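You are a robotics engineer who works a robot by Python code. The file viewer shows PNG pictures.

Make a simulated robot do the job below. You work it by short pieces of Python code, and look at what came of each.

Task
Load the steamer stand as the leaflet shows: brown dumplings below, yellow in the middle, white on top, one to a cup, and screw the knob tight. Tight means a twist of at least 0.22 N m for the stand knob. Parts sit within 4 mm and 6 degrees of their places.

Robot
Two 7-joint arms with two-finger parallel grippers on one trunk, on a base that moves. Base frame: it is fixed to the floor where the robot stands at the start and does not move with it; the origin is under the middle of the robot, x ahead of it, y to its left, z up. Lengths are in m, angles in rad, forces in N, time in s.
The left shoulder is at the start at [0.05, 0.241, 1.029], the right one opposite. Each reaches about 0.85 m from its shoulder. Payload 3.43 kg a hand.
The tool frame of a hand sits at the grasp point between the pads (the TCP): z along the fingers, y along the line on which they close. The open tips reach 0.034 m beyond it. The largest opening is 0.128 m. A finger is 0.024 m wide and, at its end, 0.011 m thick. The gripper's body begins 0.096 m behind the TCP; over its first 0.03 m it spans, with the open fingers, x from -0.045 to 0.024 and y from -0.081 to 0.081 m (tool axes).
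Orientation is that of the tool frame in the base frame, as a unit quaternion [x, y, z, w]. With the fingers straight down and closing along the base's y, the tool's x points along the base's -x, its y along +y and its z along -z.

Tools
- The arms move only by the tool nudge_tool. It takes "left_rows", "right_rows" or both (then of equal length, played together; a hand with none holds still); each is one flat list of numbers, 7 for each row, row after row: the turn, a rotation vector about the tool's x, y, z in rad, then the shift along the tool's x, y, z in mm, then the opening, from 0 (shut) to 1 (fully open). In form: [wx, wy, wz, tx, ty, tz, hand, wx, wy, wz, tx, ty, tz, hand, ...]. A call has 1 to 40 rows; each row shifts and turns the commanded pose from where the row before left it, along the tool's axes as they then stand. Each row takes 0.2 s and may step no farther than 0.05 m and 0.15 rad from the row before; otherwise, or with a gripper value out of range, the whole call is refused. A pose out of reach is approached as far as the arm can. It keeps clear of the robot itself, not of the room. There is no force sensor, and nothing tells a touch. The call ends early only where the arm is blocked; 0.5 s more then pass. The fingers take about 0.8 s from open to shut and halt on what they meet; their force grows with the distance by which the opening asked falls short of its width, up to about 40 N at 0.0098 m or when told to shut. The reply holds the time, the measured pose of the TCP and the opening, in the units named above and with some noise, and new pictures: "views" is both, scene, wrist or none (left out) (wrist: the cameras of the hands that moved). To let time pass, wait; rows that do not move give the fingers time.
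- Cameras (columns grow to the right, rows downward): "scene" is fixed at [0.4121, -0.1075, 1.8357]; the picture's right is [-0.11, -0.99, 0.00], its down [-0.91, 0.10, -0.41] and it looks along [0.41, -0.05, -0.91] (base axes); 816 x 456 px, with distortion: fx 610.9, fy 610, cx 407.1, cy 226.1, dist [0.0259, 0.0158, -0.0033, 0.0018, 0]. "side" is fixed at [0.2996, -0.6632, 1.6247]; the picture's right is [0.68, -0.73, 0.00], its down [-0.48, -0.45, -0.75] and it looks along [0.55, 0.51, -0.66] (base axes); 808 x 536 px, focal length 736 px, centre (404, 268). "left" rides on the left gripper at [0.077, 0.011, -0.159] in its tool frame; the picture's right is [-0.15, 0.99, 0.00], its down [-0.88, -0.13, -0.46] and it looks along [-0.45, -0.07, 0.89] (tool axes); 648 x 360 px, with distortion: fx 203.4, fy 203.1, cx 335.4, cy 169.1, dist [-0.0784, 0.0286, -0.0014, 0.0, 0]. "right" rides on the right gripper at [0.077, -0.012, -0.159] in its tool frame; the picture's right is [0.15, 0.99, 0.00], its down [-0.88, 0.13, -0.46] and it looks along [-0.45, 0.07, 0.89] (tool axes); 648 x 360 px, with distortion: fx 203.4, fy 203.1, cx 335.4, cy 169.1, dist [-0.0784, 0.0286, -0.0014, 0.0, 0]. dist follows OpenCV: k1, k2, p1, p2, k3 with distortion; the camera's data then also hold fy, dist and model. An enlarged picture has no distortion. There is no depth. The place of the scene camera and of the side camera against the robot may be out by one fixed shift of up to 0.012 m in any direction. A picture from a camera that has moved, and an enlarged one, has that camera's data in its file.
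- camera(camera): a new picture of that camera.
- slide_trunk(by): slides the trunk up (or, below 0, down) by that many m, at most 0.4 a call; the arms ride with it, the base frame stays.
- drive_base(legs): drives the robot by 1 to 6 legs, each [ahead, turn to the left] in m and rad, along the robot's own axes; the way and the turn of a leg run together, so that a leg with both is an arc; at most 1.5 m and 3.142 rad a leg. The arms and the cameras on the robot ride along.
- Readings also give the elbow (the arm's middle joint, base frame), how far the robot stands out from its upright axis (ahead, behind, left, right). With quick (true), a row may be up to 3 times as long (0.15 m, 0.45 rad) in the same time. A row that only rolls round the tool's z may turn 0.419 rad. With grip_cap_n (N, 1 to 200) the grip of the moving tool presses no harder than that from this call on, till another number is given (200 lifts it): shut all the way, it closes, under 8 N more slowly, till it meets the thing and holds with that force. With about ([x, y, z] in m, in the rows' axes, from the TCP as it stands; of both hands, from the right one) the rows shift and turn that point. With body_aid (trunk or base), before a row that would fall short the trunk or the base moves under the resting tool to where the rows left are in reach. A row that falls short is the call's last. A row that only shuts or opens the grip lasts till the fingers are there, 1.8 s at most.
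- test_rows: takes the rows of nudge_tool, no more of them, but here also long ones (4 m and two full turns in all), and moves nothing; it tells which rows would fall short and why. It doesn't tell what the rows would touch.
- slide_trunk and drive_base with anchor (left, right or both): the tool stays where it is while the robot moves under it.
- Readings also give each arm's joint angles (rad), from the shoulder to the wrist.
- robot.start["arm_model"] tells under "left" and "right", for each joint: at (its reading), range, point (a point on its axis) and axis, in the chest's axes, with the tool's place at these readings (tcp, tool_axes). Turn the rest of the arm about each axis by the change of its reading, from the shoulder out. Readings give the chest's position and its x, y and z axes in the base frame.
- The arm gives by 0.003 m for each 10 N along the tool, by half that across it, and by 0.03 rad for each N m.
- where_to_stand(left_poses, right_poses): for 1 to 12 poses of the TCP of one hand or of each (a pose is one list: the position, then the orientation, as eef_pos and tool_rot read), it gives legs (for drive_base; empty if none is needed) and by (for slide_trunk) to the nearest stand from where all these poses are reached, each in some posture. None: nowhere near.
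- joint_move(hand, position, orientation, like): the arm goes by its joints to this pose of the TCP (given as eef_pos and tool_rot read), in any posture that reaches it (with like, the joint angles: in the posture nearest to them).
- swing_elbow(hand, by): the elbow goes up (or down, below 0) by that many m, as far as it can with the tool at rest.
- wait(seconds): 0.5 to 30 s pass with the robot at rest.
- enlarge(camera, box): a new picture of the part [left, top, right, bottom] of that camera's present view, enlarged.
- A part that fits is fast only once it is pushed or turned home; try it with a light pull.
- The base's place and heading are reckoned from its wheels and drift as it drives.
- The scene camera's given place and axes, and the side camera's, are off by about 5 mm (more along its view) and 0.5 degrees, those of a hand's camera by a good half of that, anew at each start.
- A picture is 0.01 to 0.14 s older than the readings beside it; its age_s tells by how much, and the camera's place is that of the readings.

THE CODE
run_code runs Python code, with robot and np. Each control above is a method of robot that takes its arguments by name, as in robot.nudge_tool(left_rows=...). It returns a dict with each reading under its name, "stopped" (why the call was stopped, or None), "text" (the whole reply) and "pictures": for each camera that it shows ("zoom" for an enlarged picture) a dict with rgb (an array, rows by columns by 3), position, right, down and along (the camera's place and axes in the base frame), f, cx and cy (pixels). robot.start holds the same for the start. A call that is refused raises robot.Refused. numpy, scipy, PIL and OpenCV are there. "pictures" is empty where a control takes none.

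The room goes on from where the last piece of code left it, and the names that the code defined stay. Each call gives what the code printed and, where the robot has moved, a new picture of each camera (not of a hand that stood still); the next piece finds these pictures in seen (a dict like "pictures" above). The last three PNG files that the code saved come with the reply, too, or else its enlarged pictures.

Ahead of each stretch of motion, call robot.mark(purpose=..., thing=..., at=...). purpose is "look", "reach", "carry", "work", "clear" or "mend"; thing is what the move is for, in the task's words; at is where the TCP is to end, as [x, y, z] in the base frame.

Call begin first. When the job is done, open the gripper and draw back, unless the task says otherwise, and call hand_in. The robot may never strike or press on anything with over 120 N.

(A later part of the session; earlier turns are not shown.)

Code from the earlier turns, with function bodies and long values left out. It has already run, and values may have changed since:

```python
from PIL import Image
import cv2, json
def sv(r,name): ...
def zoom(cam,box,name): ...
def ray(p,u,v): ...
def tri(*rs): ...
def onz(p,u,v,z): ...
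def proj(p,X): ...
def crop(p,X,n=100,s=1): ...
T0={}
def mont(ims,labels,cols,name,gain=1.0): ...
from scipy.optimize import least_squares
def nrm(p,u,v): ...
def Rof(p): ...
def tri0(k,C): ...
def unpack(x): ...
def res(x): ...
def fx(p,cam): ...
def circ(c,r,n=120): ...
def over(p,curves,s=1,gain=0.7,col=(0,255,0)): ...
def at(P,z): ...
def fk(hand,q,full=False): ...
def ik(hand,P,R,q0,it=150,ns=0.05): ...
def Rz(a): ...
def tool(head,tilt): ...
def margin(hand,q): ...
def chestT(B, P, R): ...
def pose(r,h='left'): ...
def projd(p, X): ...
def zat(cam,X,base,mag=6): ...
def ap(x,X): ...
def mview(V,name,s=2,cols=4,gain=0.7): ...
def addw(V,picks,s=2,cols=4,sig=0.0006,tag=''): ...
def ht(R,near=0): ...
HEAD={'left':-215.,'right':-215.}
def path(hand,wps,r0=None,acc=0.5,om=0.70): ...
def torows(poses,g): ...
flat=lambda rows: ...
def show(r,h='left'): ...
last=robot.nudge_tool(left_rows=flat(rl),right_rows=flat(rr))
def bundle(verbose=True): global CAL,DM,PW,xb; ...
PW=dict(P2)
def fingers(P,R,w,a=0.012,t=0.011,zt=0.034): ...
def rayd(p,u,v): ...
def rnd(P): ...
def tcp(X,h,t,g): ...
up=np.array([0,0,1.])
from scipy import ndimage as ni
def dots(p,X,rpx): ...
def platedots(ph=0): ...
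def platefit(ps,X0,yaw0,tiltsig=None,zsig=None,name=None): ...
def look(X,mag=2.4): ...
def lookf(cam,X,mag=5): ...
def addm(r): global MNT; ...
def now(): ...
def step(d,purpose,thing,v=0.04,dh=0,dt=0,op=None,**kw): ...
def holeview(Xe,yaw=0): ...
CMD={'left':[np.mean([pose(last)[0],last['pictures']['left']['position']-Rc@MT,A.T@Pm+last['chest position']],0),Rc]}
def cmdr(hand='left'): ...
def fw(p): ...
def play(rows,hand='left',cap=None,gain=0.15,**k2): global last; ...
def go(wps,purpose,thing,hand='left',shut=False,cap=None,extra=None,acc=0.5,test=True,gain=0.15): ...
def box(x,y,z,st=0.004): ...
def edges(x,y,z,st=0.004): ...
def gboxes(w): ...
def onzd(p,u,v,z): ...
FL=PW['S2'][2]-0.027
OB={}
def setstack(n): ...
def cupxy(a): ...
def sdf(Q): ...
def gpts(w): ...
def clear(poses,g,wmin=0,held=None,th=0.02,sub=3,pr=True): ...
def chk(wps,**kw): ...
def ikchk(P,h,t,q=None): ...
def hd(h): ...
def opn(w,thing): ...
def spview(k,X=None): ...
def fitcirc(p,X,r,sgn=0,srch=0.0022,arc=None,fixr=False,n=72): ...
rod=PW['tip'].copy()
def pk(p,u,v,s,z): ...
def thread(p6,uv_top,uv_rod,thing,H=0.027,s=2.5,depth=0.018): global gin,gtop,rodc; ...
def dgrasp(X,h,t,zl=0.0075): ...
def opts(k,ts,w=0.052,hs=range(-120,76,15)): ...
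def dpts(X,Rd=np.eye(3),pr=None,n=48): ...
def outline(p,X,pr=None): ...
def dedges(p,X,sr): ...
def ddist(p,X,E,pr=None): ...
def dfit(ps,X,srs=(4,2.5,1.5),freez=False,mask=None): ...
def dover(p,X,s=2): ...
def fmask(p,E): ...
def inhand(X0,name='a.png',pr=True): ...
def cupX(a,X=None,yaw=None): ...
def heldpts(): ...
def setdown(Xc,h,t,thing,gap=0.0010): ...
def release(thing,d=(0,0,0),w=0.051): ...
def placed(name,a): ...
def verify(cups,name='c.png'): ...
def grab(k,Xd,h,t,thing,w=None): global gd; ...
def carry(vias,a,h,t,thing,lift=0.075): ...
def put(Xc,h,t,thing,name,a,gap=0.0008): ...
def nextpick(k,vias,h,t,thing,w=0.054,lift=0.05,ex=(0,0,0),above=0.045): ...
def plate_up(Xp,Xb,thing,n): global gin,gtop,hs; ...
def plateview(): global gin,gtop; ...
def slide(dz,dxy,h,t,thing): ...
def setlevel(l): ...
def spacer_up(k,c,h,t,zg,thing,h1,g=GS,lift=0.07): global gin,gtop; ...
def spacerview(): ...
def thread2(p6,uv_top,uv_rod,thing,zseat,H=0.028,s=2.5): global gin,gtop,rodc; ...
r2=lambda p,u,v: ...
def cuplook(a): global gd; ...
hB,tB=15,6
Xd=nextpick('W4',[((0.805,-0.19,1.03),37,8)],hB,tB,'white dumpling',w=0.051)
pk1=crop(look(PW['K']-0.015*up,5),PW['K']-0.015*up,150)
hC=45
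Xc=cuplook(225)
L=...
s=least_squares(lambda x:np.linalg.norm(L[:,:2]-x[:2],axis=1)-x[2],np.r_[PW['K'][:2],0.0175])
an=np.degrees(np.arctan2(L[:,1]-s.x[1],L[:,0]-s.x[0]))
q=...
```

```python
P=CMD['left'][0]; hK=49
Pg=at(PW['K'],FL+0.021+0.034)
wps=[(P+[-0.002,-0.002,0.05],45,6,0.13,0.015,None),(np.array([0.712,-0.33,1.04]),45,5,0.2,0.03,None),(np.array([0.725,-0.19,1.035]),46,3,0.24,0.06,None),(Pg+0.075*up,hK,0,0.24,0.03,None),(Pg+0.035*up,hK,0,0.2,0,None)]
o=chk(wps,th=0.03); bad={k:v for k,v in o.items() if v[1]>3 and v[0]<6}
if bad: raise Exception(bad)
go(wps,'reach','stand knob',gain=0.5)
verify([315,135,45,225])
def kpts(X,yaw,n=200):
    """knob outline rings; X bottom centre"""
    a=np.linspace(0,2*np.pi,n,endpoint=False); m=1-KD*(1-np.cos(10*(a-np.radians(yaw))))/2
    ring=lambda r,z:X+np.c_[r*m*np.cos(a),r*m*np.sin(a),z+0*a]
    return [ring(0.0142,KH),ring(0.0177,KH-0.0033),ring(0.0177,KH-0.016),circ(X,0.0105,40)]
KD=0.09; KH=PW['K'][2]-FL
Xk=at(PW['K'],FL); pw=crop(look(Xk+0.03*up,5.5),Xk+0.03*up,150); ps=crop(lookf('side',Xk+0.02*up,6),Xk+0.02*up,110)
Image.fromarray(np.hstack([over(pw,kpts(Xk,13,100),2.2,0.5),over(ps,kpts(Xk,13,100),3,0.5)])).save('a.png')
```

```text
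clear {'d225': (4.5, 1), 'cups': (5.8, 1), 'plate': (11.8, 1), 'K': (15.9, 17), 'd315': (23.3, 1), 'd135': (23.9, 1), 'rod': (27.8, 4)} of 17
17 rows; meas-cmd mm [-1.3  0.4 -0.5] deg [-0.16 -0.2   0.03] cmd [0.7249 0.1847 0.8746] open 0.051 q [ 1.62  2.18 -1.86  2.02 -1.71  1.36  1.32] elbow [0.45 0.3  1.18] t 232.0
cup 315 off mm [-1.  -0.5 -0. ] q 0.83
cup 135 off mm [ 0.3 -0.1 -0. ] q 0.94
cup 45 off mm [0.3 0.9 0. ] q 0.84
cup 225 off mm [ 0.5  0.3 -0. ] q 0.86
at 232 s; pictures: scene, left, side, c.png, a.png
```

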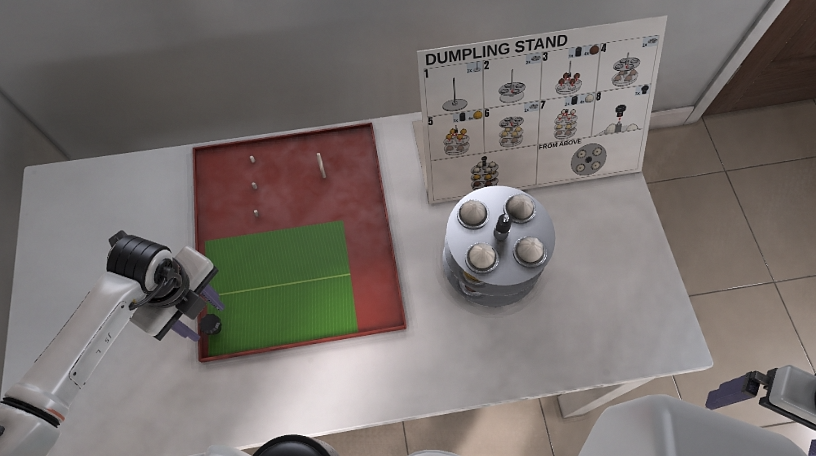

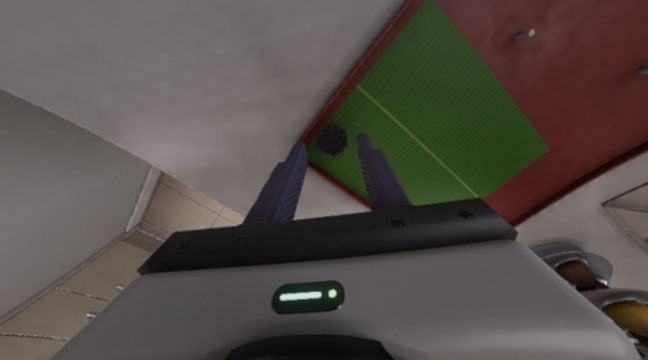

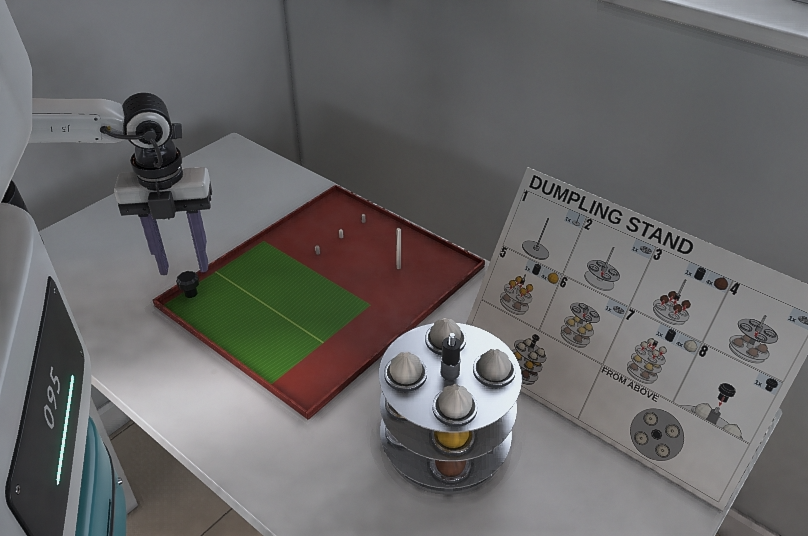

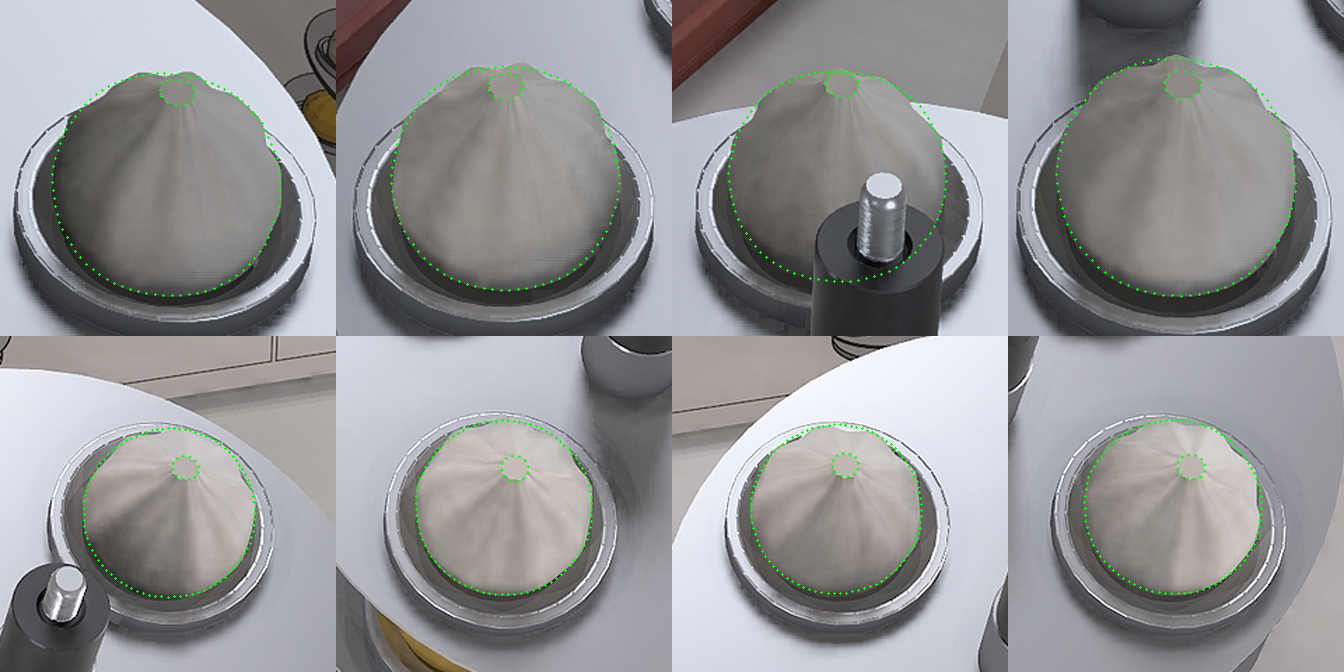

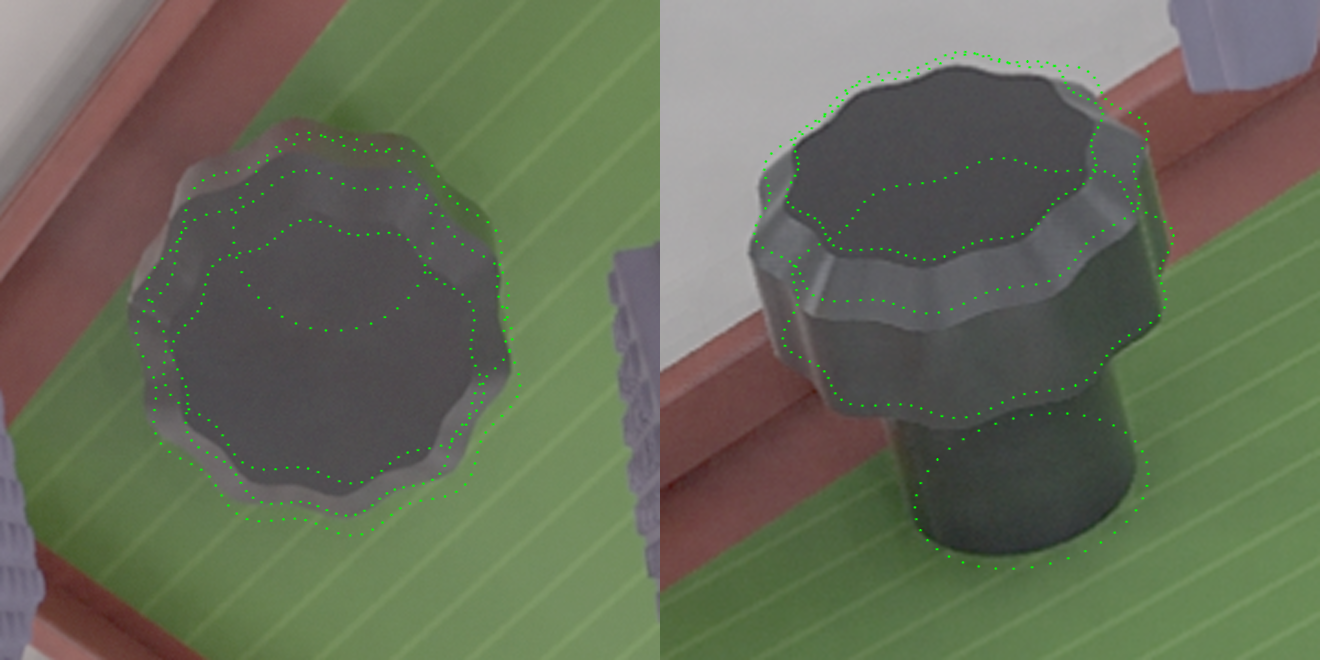

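```python
KS=np.array([0.0138,0.0177,0.004,0.016,0.09]) # top radius, outer radius, chamfer, head height, flute depth
def krings(T,yaw,S=None,n=120):
    S=KS if S is None else S; a=np.linspace(0,2*np.pi,n,endpoint=False); m=1-S[4]*(1-np.cos(10*(a-np.radians(yaw))))/2
    ring=lambda r,z:T+np.c_[r*m*np.cos(a),r*m*np.sin(a),z+0*a]
    return [ring(S[0],0),ring(S[1],-S[2]),ring(S[1],-S[3])],np.c_[np.cos(a),np.sin(a),0*a]
def gmag(p):
    g=ni.gaussian_filter(np.log(p['rgb'].astype(float)+12),(1.0,1.0,0)); G=np.sqrt(sum((np.gradient(g[...,i],axis=a))**2 for i in range(3) for a in (0,1)))
    return np.sqrt(G)
def kscore(ps,Gs,T,yaw,S=None,masks=None):
    rs,N=krings(T,yaw,S); tot=0
    for j,(p,G) in enumerate(zip(ps,Gs)):
        v=p['position']-T; v=v/np.linalg.norm(v); f=N@v
        Q=np.vstack([rs[0],rs[1][f>-0.3],rs[2][f>0.15]]); uv=proj(p,Q); val=ni.map_coordinates(G,[uv[:,1],uv[:,0]],order=1)
        tot+=val.mean()
    return tot
from scipy.optimize import minimize
pf=[ps,crop(lookf('scene',Xk+0.02*up,6),Xk+0.02*up,110),fx(T0['K','scene'],'scene')]; pf=[pf[0],pf[2]]; Gs=[gmag(p) for p in pf]
x0=np.r_[PW['K']*1000-[0,0,0.7],13,KS[:4]*1000,9]
s=minimize(lambda x:-kscore(pf,Gs,x[:3]/1000,x[3],np.r_[x[4:8]/1000,x[8]/100]),x0,method='Nelder-Mead',options=dict(initial_simplex=np.vstack([x0,x0+np.diag([.7,.7,.7,2,.4,.4,.5,.7,2])]),maxiter=3000)); print(s.x)
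KT=s.x[:3]/1000; KY=s.x[3]; KS=np.r_[s.x[4:8]/1000,s.x[8]/100]
def kfit(ps,T,yaw,freez=False,yr=0,mask=None,rng=3):
    Gs=[gmag(p) for p in ps]
    if mask:
        for p,G in zip(ps,Gs):
            P,R=CMD['left']
            for b in gboxes(last['left_opening']-0.002)[:4]:
                uv=proj(p,box(*b,st=0.02)@R.T+P); m=np.zeros(G.shape,np.uint8); cv2.fillConvexPoly(m,cv2.convexHull(uv.astype(np.int32)),1); G[m>0]=np.median(G)
    best=max(((kscore(ps,Gs,T+[dx/1000,dy/1000,0],yaw+da),dx,dy,da) for dx in np.arange(-rng,rng+.1,0.5) for dy in np.arange(-rng,rng+.1,0.5) for da in (np.arange(-yr,yr+1,3) if yr else [0])))
    x0=np.r_[T*1000+[best[1],best[2],0],yaw+best[3]]
    s=minimize(lambda x:-kscore(ps,Gs,np.r_[x[:2],x[2] if freez else T[2]*1000]/1000,x[3]),x0,method='Nelder-Mead',options=dict(initial_simplex=np.vstack([x0,x0+np.diag([.4,.4,.6,2])])))
    return np.r_[s.x[:2]/1000,s.x[2]/1000 if freez else T[2]],s.x[3]
Tw,yw=kfit([pw],KT,KY); print(Tw,yw,(Tw-KT)*1000)
Image.fromarray(np.hstack([over(pw,krings(Tw,yw)[0],2.2,0.5),over(ps,krings(KT,KY)[0]+[circ(KT-0.04*up,0.01,40)],3,0.5)])).save('a.png')
```

```text
[725.2454 186.4813 823.4295  12.9057  13.8708  17.8743   3.9636  15.9496   6.8578]
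[0.7248 0.1858 0.8234] 12.954472270137543 [-0.4597 -0.7172  0.    ]
at 232 s; pictures: a.png
```

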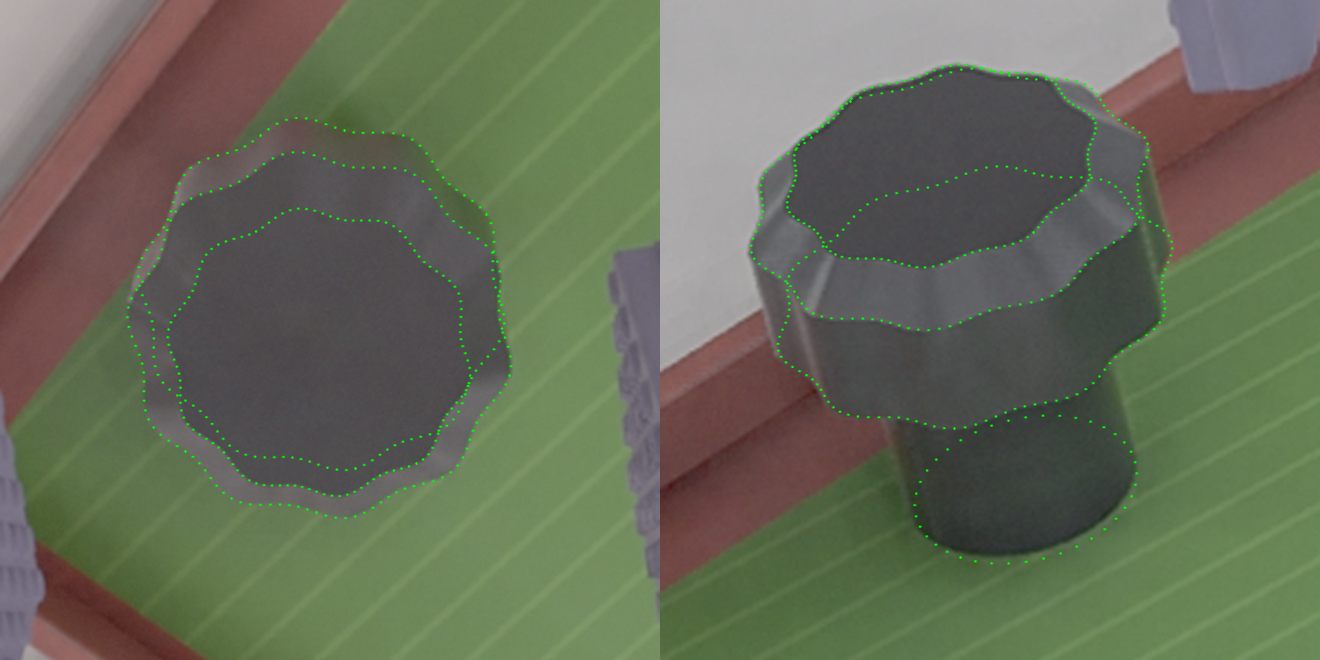

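```python
KH=0.0385
Pg=at(Tw,Tw[2]-0.020+0.034)
go([(Pg+0.02*up,hK,0,0.09,0.005,None),(Pg,hK,0,0.05,0,None)],'reach','stand knob',gain=0.2)
def klook(T,yaw,yr=0,name='a.png',fixed=('side',),rng=3):
    pw=crop(look(T-0.008*up,5.5),T-0.008*up,150); Tw,yw=kfit([pw],T,yaw,yr=yr,mask=True,rng=rng); P,R=CMD['left']
    print('knob top',Tw,'yaw %.1f'%yw,'in hand mm',(R.T@(Tw-P)*1000).round(2))
    ps=crop(lookf('side',T-0.025*up,6),T-0.025*up,150)
    Image.fromarray(np.hstack([over(pw,krings(Tw,yw)[0][:2],2.2,0.5),over(ps,krings(Tw,yw)[0][2:]+[circ(Tw-KH*up,0.01,30)],2.2,0.5)])).save(name)
    return Tw,yw,pw,ps
Tw,yw,pw,ps=klook(Tw,yw)
```

```text
4 rows; meas-cmd mm [ 1.1 -1.1 -0.5] deg [ 0.05 -0.1   0.03] cmd [0.7248 0.1858 0.8374] open 0.051 q [ 1.62  2.14 -1.98  1.98 -1.75  1.24  1.34] elbow [0.47 0.3  1.17] t 233.2
knob top [0.7233 0.1868 0.8234] yaw 13.0 in hand mm [-0.18 -2.11 13.91]
at 233 s; pictures: scene, left, side, a.png
```

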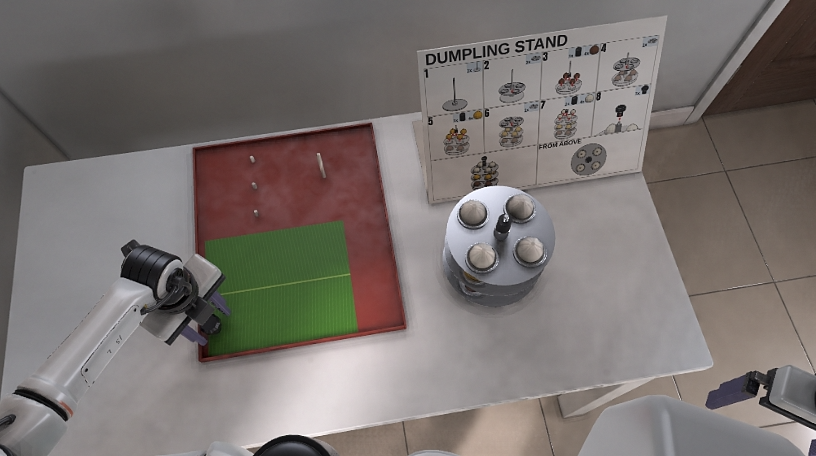

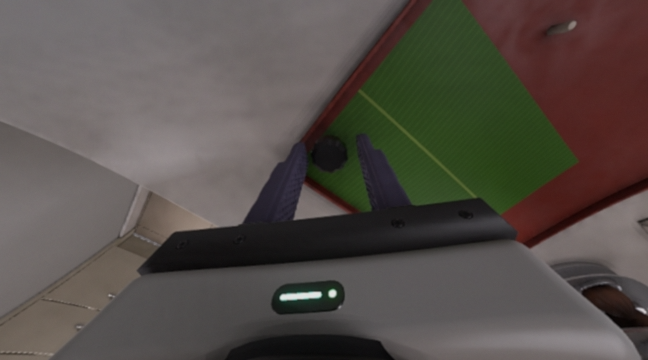

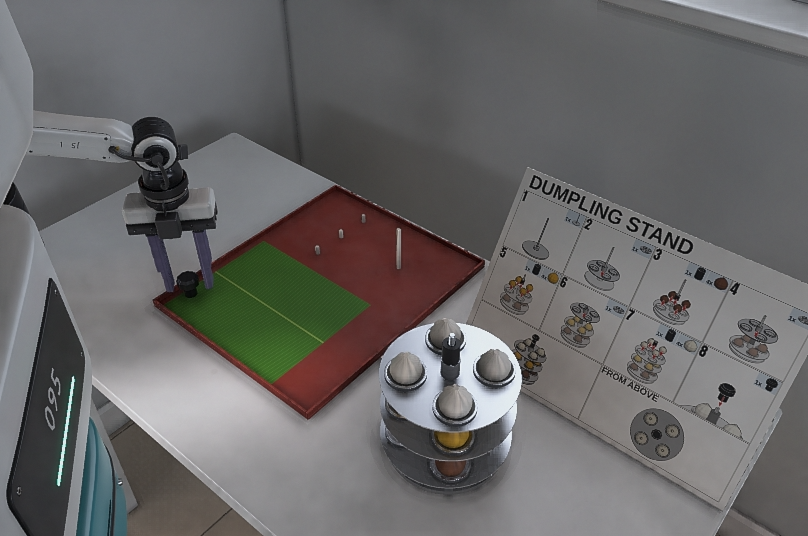

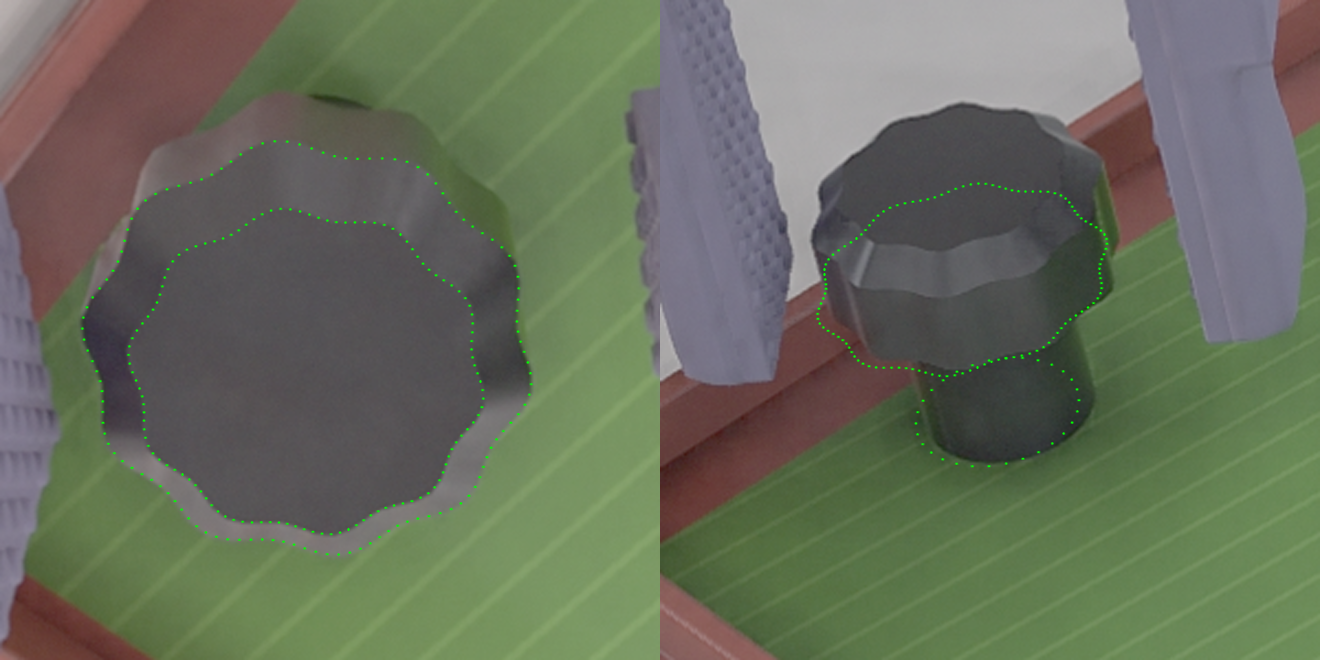

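```python
robot.mark(purpose='reach',thing='stand knob',at=rnd(CMD['left'][0]))
play([[0,0,0,-0.15,-1.8,0,0.046/0.128],[0,0,0,0,0,0,0.0]],cap=15,gain=0.1)
Tw,yw,pw,ps=klook(Tw+[0.0007,-0.0006,0],yw,name='b.png'); P,R=CMD['left']; gk=R.T@(Tw-P); OB.pop('K')
if 0.031<last['left_opening']<0.037 and np.abs(gk[:2]).max()<0.0012:
    h0=72; gb=gk+[0,0,KH]
    Pa=tcp(rod+[0.001,0.0003,0.006],h0,0,gb)
    wps=[(P+0.11*up,hK,0,0.16,0.05,None),(np.r_[P[:2]+0.55*(Pa[:2]-P[:2]),Pa[2]+0.02],62,0,0.24,0.1,None),(Pa+0.02*up,h0,0,0.24,0.018,None),(Pa,h0,0,0.05,0,None)]
    o=chk(wps,wmin=0.034,held=circ(gb,0.01,16))
    go(wps,'carry','stand knob',gain=0.4)
    P,R=CMD['left']; Tw,yw,pw,ps=klook(P+R@gk,yw+h0-hK)
    Xb=P+R@gb
    pw2=crop(look(rod-0.015*up,5.5),rod-0.015*up,150); pc=crop(lookf('scene',rod,6),rod,150)
    cv=[circ(at(rod,0.9783),0.011,40),circ(at(rod,0.9503),0.012,40)]
    Image.fromarray(np.hstack([over(pw2,cv,2.2,0.5),over(pc,cv+[circ(Xb,0.01,30)],2.2,0.5)])).save('c.png')
```

```text
2 rows; meas-cmd mm [ 1.1 -0.9 -0.5] deg [-0.02 -0.24  0.02] cmd [0.7236 0.1866 0.8373] open 0.0343 q [ 1.62  2.15 -1.98  1.98 -1.75  1.24  1.34] elbow [0.47 0.3  1.17] t 235.3
knob top [0.7235 0.1866 0.8234] yaw 13.1 in hand mm [-0.06 -0.23 13.86]
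clear {'floor': (4.4, 1), 'rod': (7.7, 16), 'wall': (11.5, 1), 'sp': (19.9, 16)} of 16
16 rows; meas-cmd mm [ 2.1 -1.2 -0.9] deg [-0.07  0.09 -0.07] cmd [ 0.7797 -0.3156  1.0505] open 0.0343 q [ 1.73  0.63 -1.5   1.49 -1.45  1.74  2.75] elbow [ 0.74 -0.03  1.23] t 238.9
knob top [ 0.7803 -0.3162  1.0363] yaw 36.0 in hand mm [-0.15 -0.21 13.86]
at 239 s; pictures: scene, left, side, b.png, a.png, c.png
```

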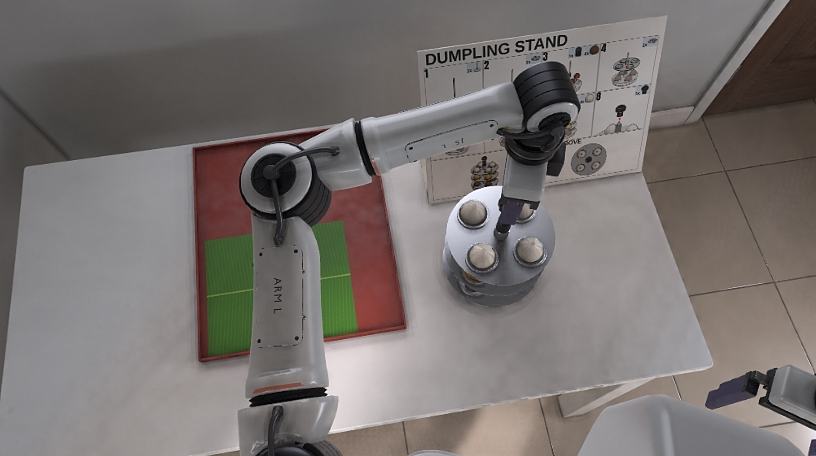

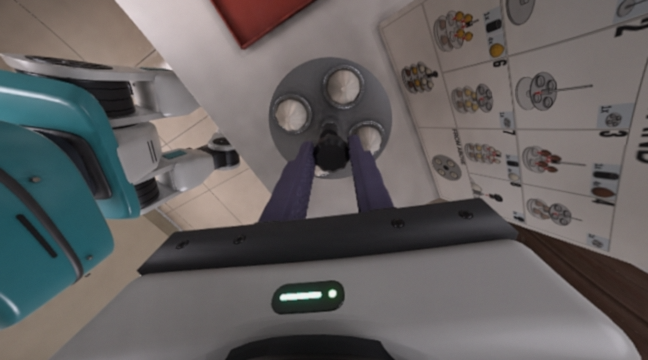

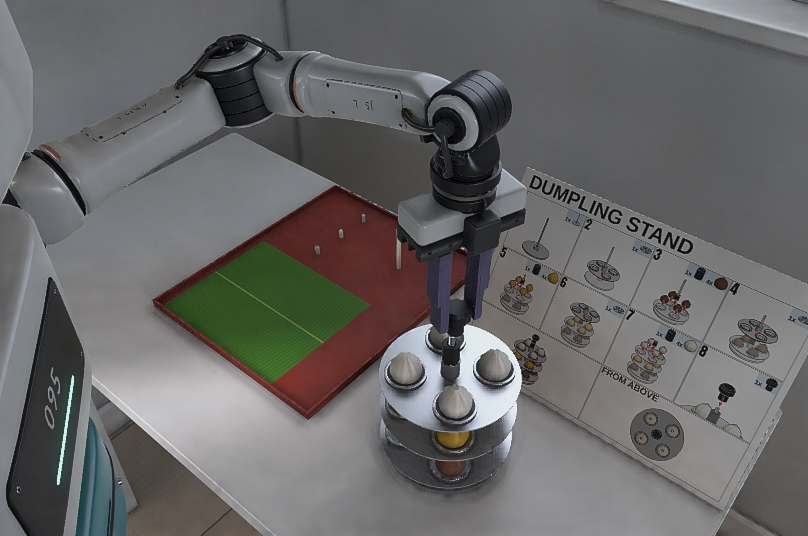

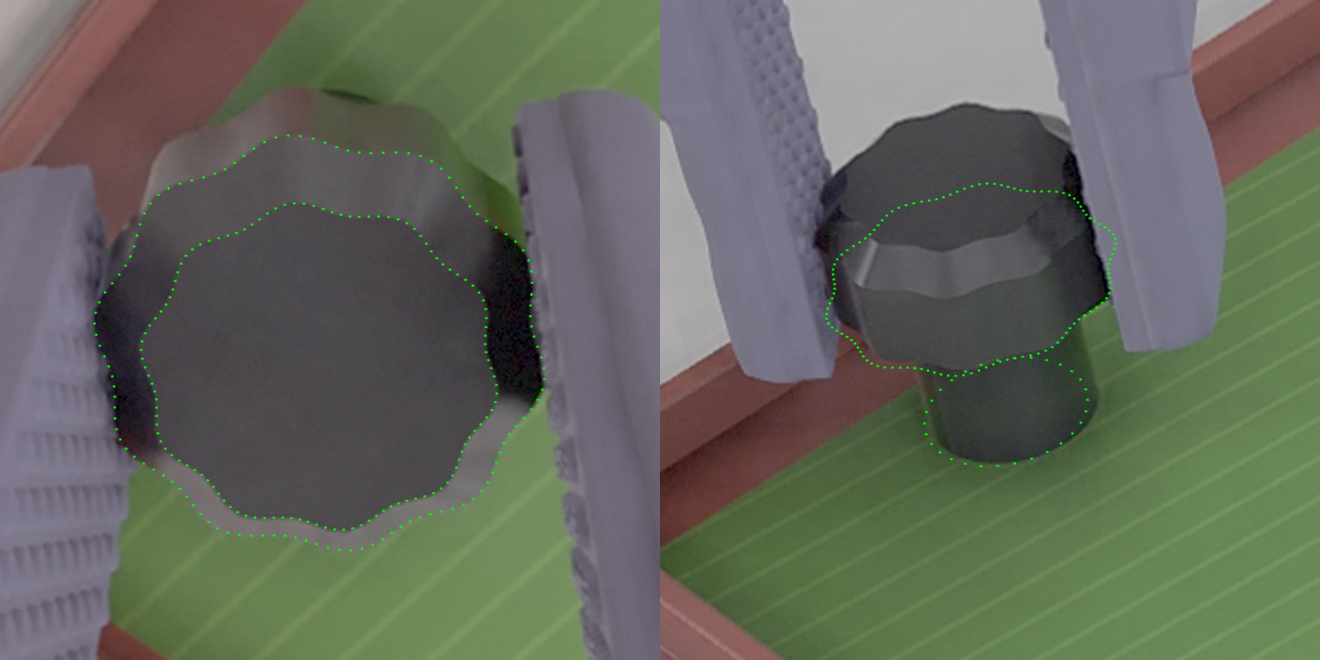

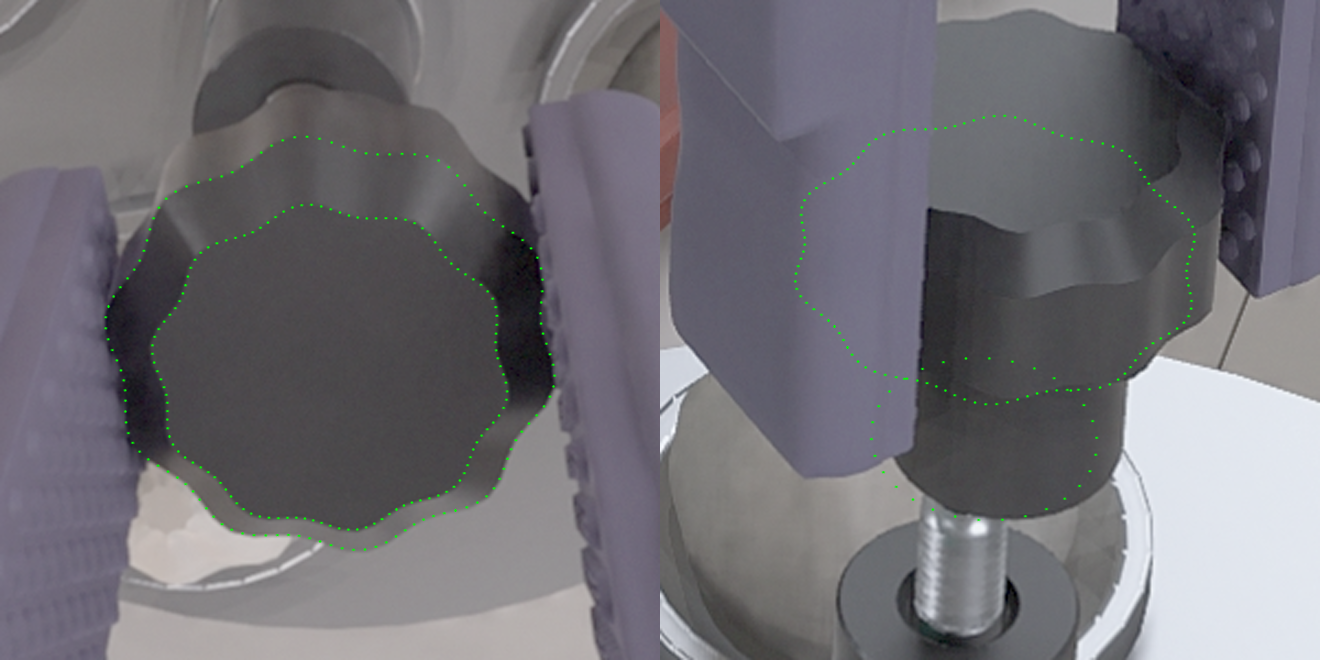

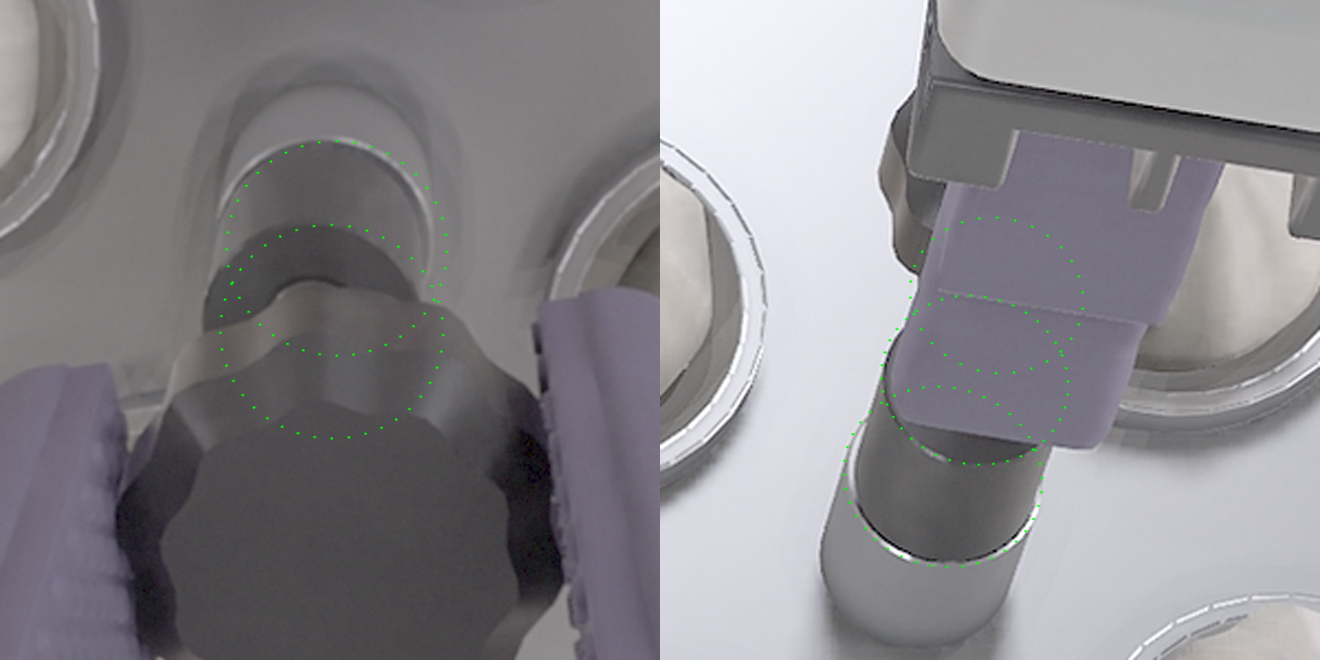

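```python
def kfixed(T,yaw,name='a.png',freez=True,yr=0):
    pf=[crop(lookf(c,T-0.02*up,6),T-0.02*up,170) for c in ('side','scene')]
    Tf,yf=kfit(pf,T,yaw,freez=freez,yr=yr,mask=True,rng=3); print('fixed: knob top',Tf,'yaw %.1f'%yf,'off rod mm',((Tf-rod)*1000).round(1),'gap to spacer mm %.1f'%((Tf[2]-KH-0.9783)*1000))
    Image.fromarray(np.hstack([over(p,krings(Tf,yf)[0]+[circ(Tf-KH*up,0.01,30),circ(at(rod,0.9783),0.011,30)],2,0.5) for p in pf])).save(name); return Tf,yf
Tf,yf=kfixed(Tw+[0.0015,-0.001,0],yw)
c_,r_,q_=fitcirc(pw2,at(rod,0.9783)+[-0.0016,0.0008,0],0.011,arc=np.linspace(10,125,30),fixr=True,srch=0.0012); print(c_,q_,(Tw-c_)*1000)
```

```text
fixed: knob top [ 0.7818 -0.3174  1.0368] yaw 36.3 off rod mm [ 3.3 -1.5 44.6] gap to spacer mm 20.0
[ 0.7766 -0.3149  0.9783] 0.9333333333333333 [ 3.6701 -1.3054 58.0119]
at 239 s; pictures: a.png
```

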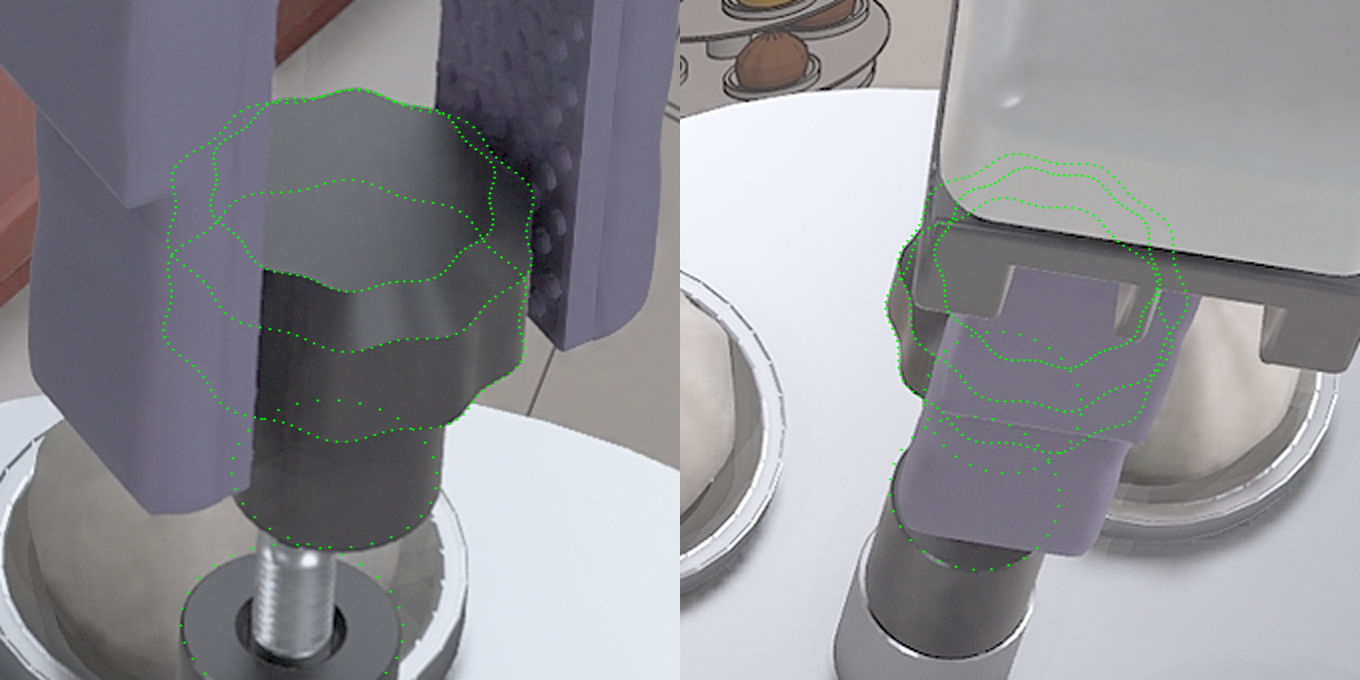

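```python
P,R=CMD['left']; Pf=Tf-R@np.array([0,0,gk[2]])
pf=[crop(lookf(c,Tf-0.012*up,6),Tf-0.012*up,170) for c in ('side','scene')]
def fing2(P,R,w):
    cv=[]
    for sg in (1,-1):
        for y in (w/2,w/2+0.011):
            cv.append(np.array([P+R@[x,sg*y,0.034] for x in np.linspace(-0.012,0.012,13)]))
        cv.append(np.array([P+R@[0,sg*(w/2+0.011),z] for z in np.linspace(0.01,0.034,13)]))
        cv.append(np.array([P+R@[x,sg*(w/2+0.017),0.005] for x in np.linspace(-0.012,0.012,3)]))
    return cv
Image.fromarray(np.hstack([over(p,fing2(Pf,R,0.0353),2.4,0.6) for p in pf])).save('a.png')
Image.fromarray(over(crop(look(P+R@[0,0,0.025],5),P+R@[0,0,0.025],150),fing2(P,R,0.0353),3,0.6)).save('b.png')
```

```text
at 239 s; pictures: a.png, b.png
```

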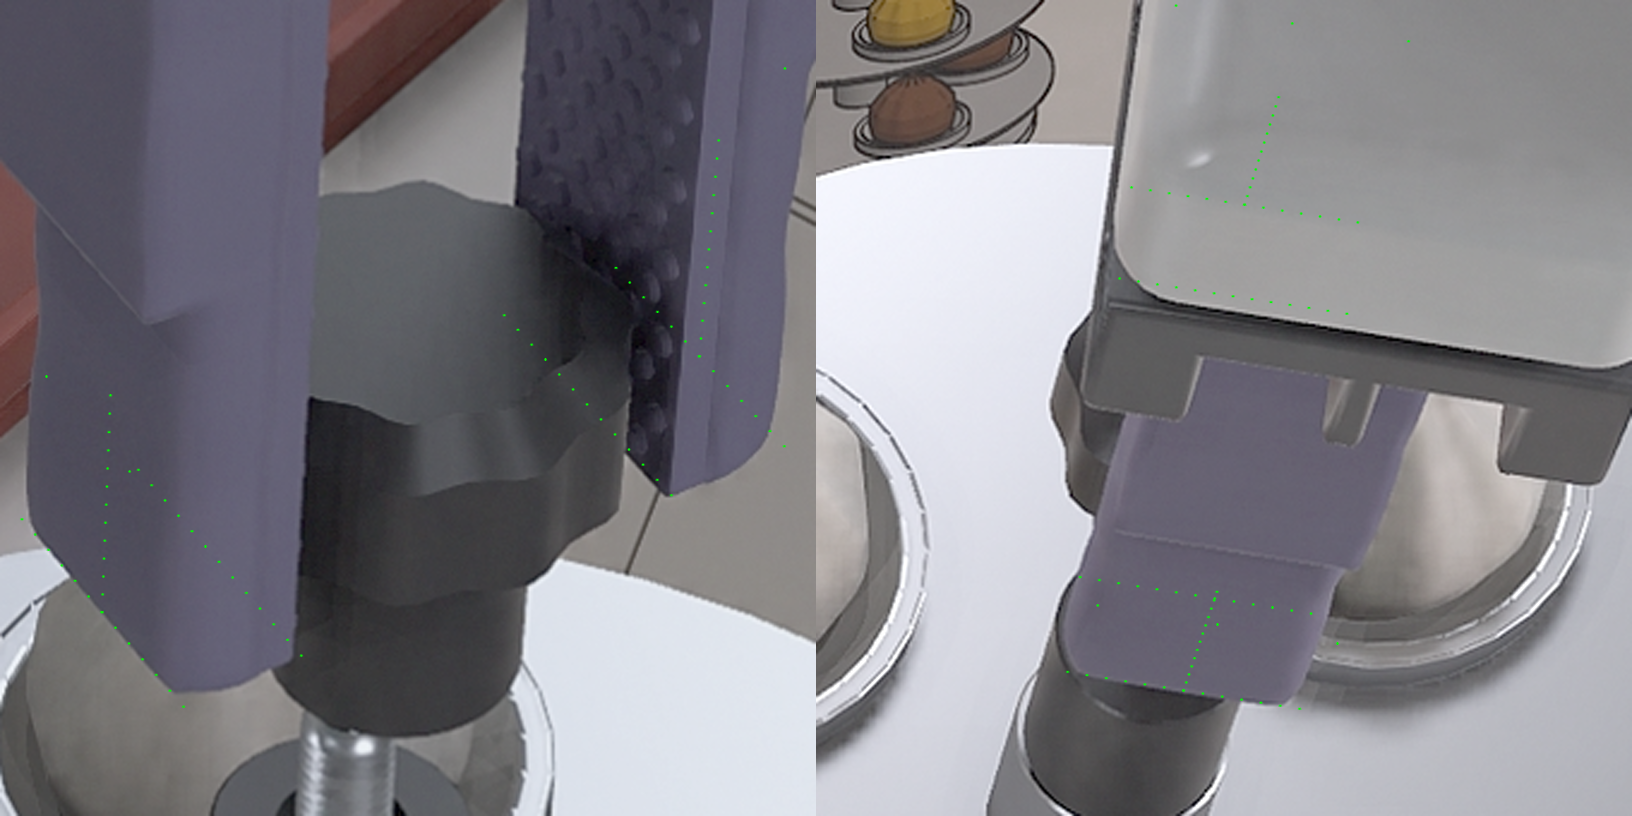

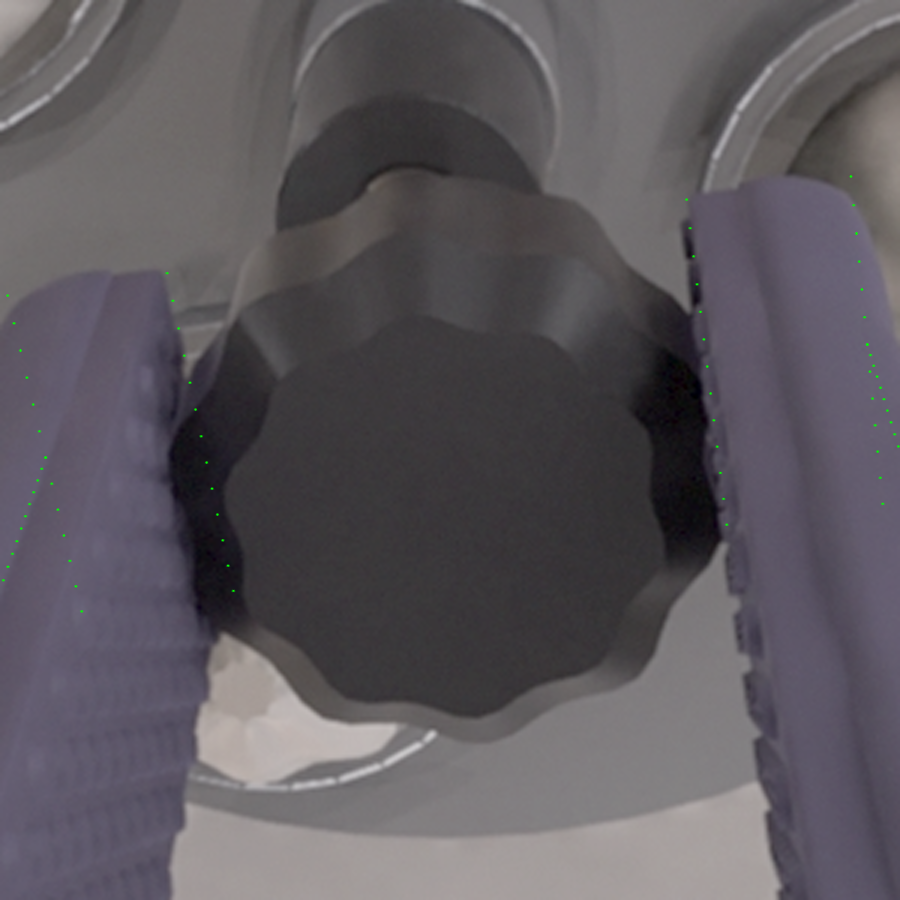

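```python
P,R=CMD['left']; d=np.array([-0.0031,0.0013,-0.0045])
go([(P+d,h0,0,0.015,0,None)],'carry','stand knob',gain=0)
Tf,yf=kfixed(Tf+d,yf)
```

```text
2 rows; meas-cmd mm [ 1.5 -1.1  0.8] deg [-0.04  0.25 -0.07] cmd [ 0.7775 -0.3148  1.0457] open 0.0343 q [ 1.72  0.64 -1.5   1.51 -1.45  1.74  2.76] elbow [ 0.74 -0.02  1.23] t 239.8
fixed: knob top [ 0.7781 -0.3164  1.0319] yaw 36.3 off rod mm [-0.4 -0.5 39.8] gap to spacer mm 15.1
at 240 s; pictures: scene, left, side, a.png
```

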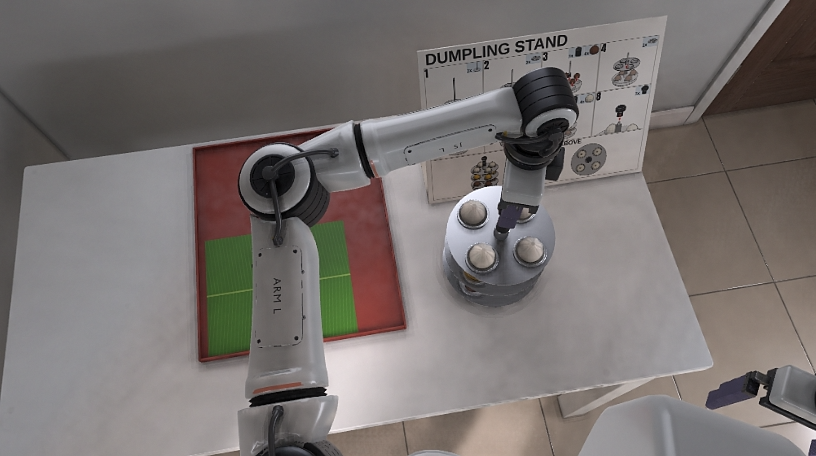

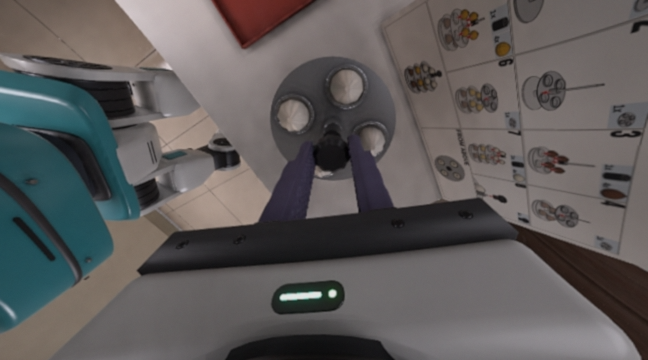

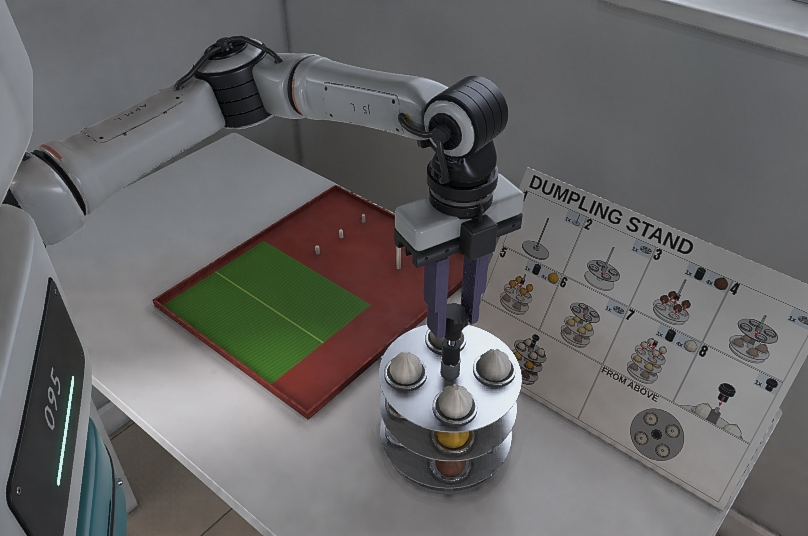

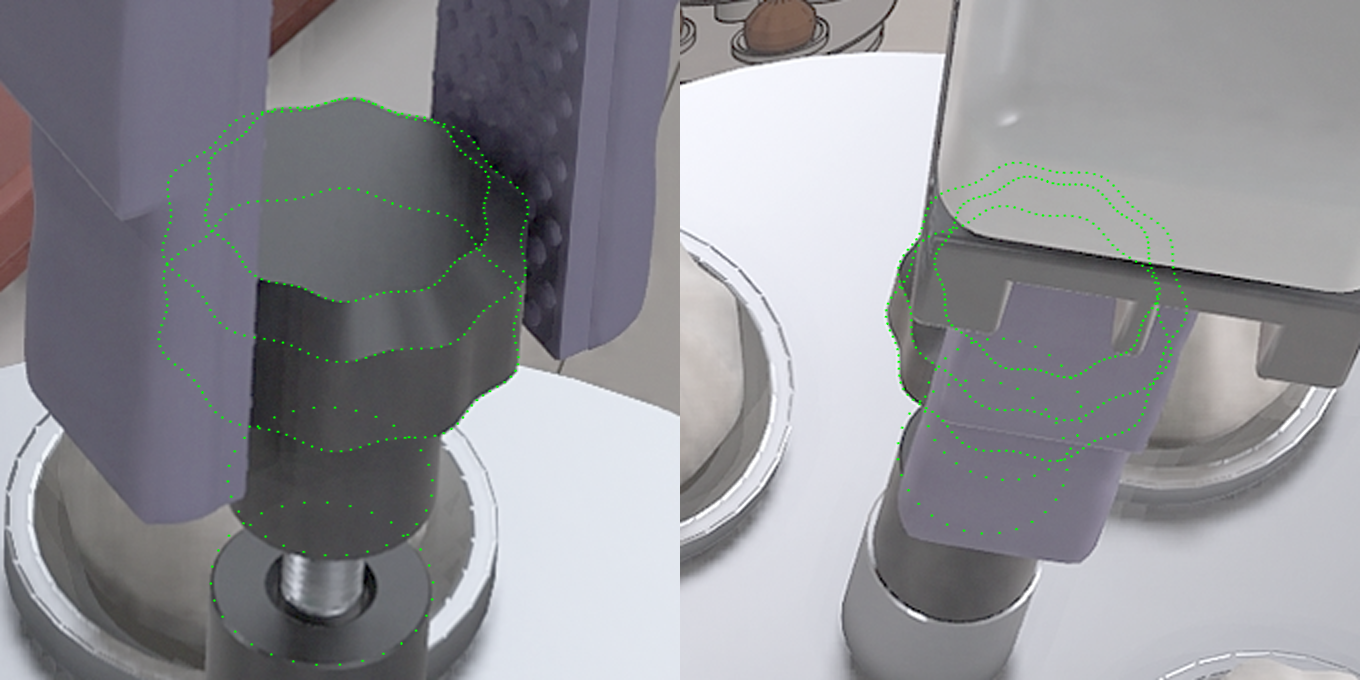

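```python
def kdown(d,v=0.012):
    global Tf,yf
    P,R=CMD['left']; d=np.array(d); T0_=Tf.copy()
    go([(P+d,HEAD['left'],0,v,0,None)],'carry','stand knob',gain=0)
    Tf,yf=kfixed(Tf+d+[0,0,0.0005],yf); print('moved mm',((Tf-T0_)*1000).round(1),'asked',d*1000)
    P,R=CMD['left']; pw=crop(look(P+R@gk-0.008*up,5.5),P+R@gk-0.008*up,150); Tw,yw=kfit([pw],P+R@gk,yf,mask=True,rng=1.5); print('in hand',(R.T@(Tw-P)*1000).round(2),'yaw %.1f'%yw)
kdown([0.0003,0.0004,-0.005])
```

```text
3 rows; meas-cmd mm [ 0.8 -1.7 -0. ] deg [-0.04  0.25 -0.07] cmd [ 0.7778 -0.3144  1.0407] open 0.0343 q [ 1.72  0.64 -1.51  1.52 -1.46  1.73  2.76] elbow [ 0.74 -0.02  1.23] t 240.6
fixed: knob top [ 0.7784 -0.3156  1.027 ] yaw 36.8 off rod mm [-0.1  0.2 34.8] gap to spacer mm 10.2
moved mm [ 0.2  0.7 -5. ] asked [ 0.3  0.4 -5. ]
in hand [-0.15 -0.26 13.86] yaw 36.0
at 241 s; pictures: scene, left, side, a.png
```

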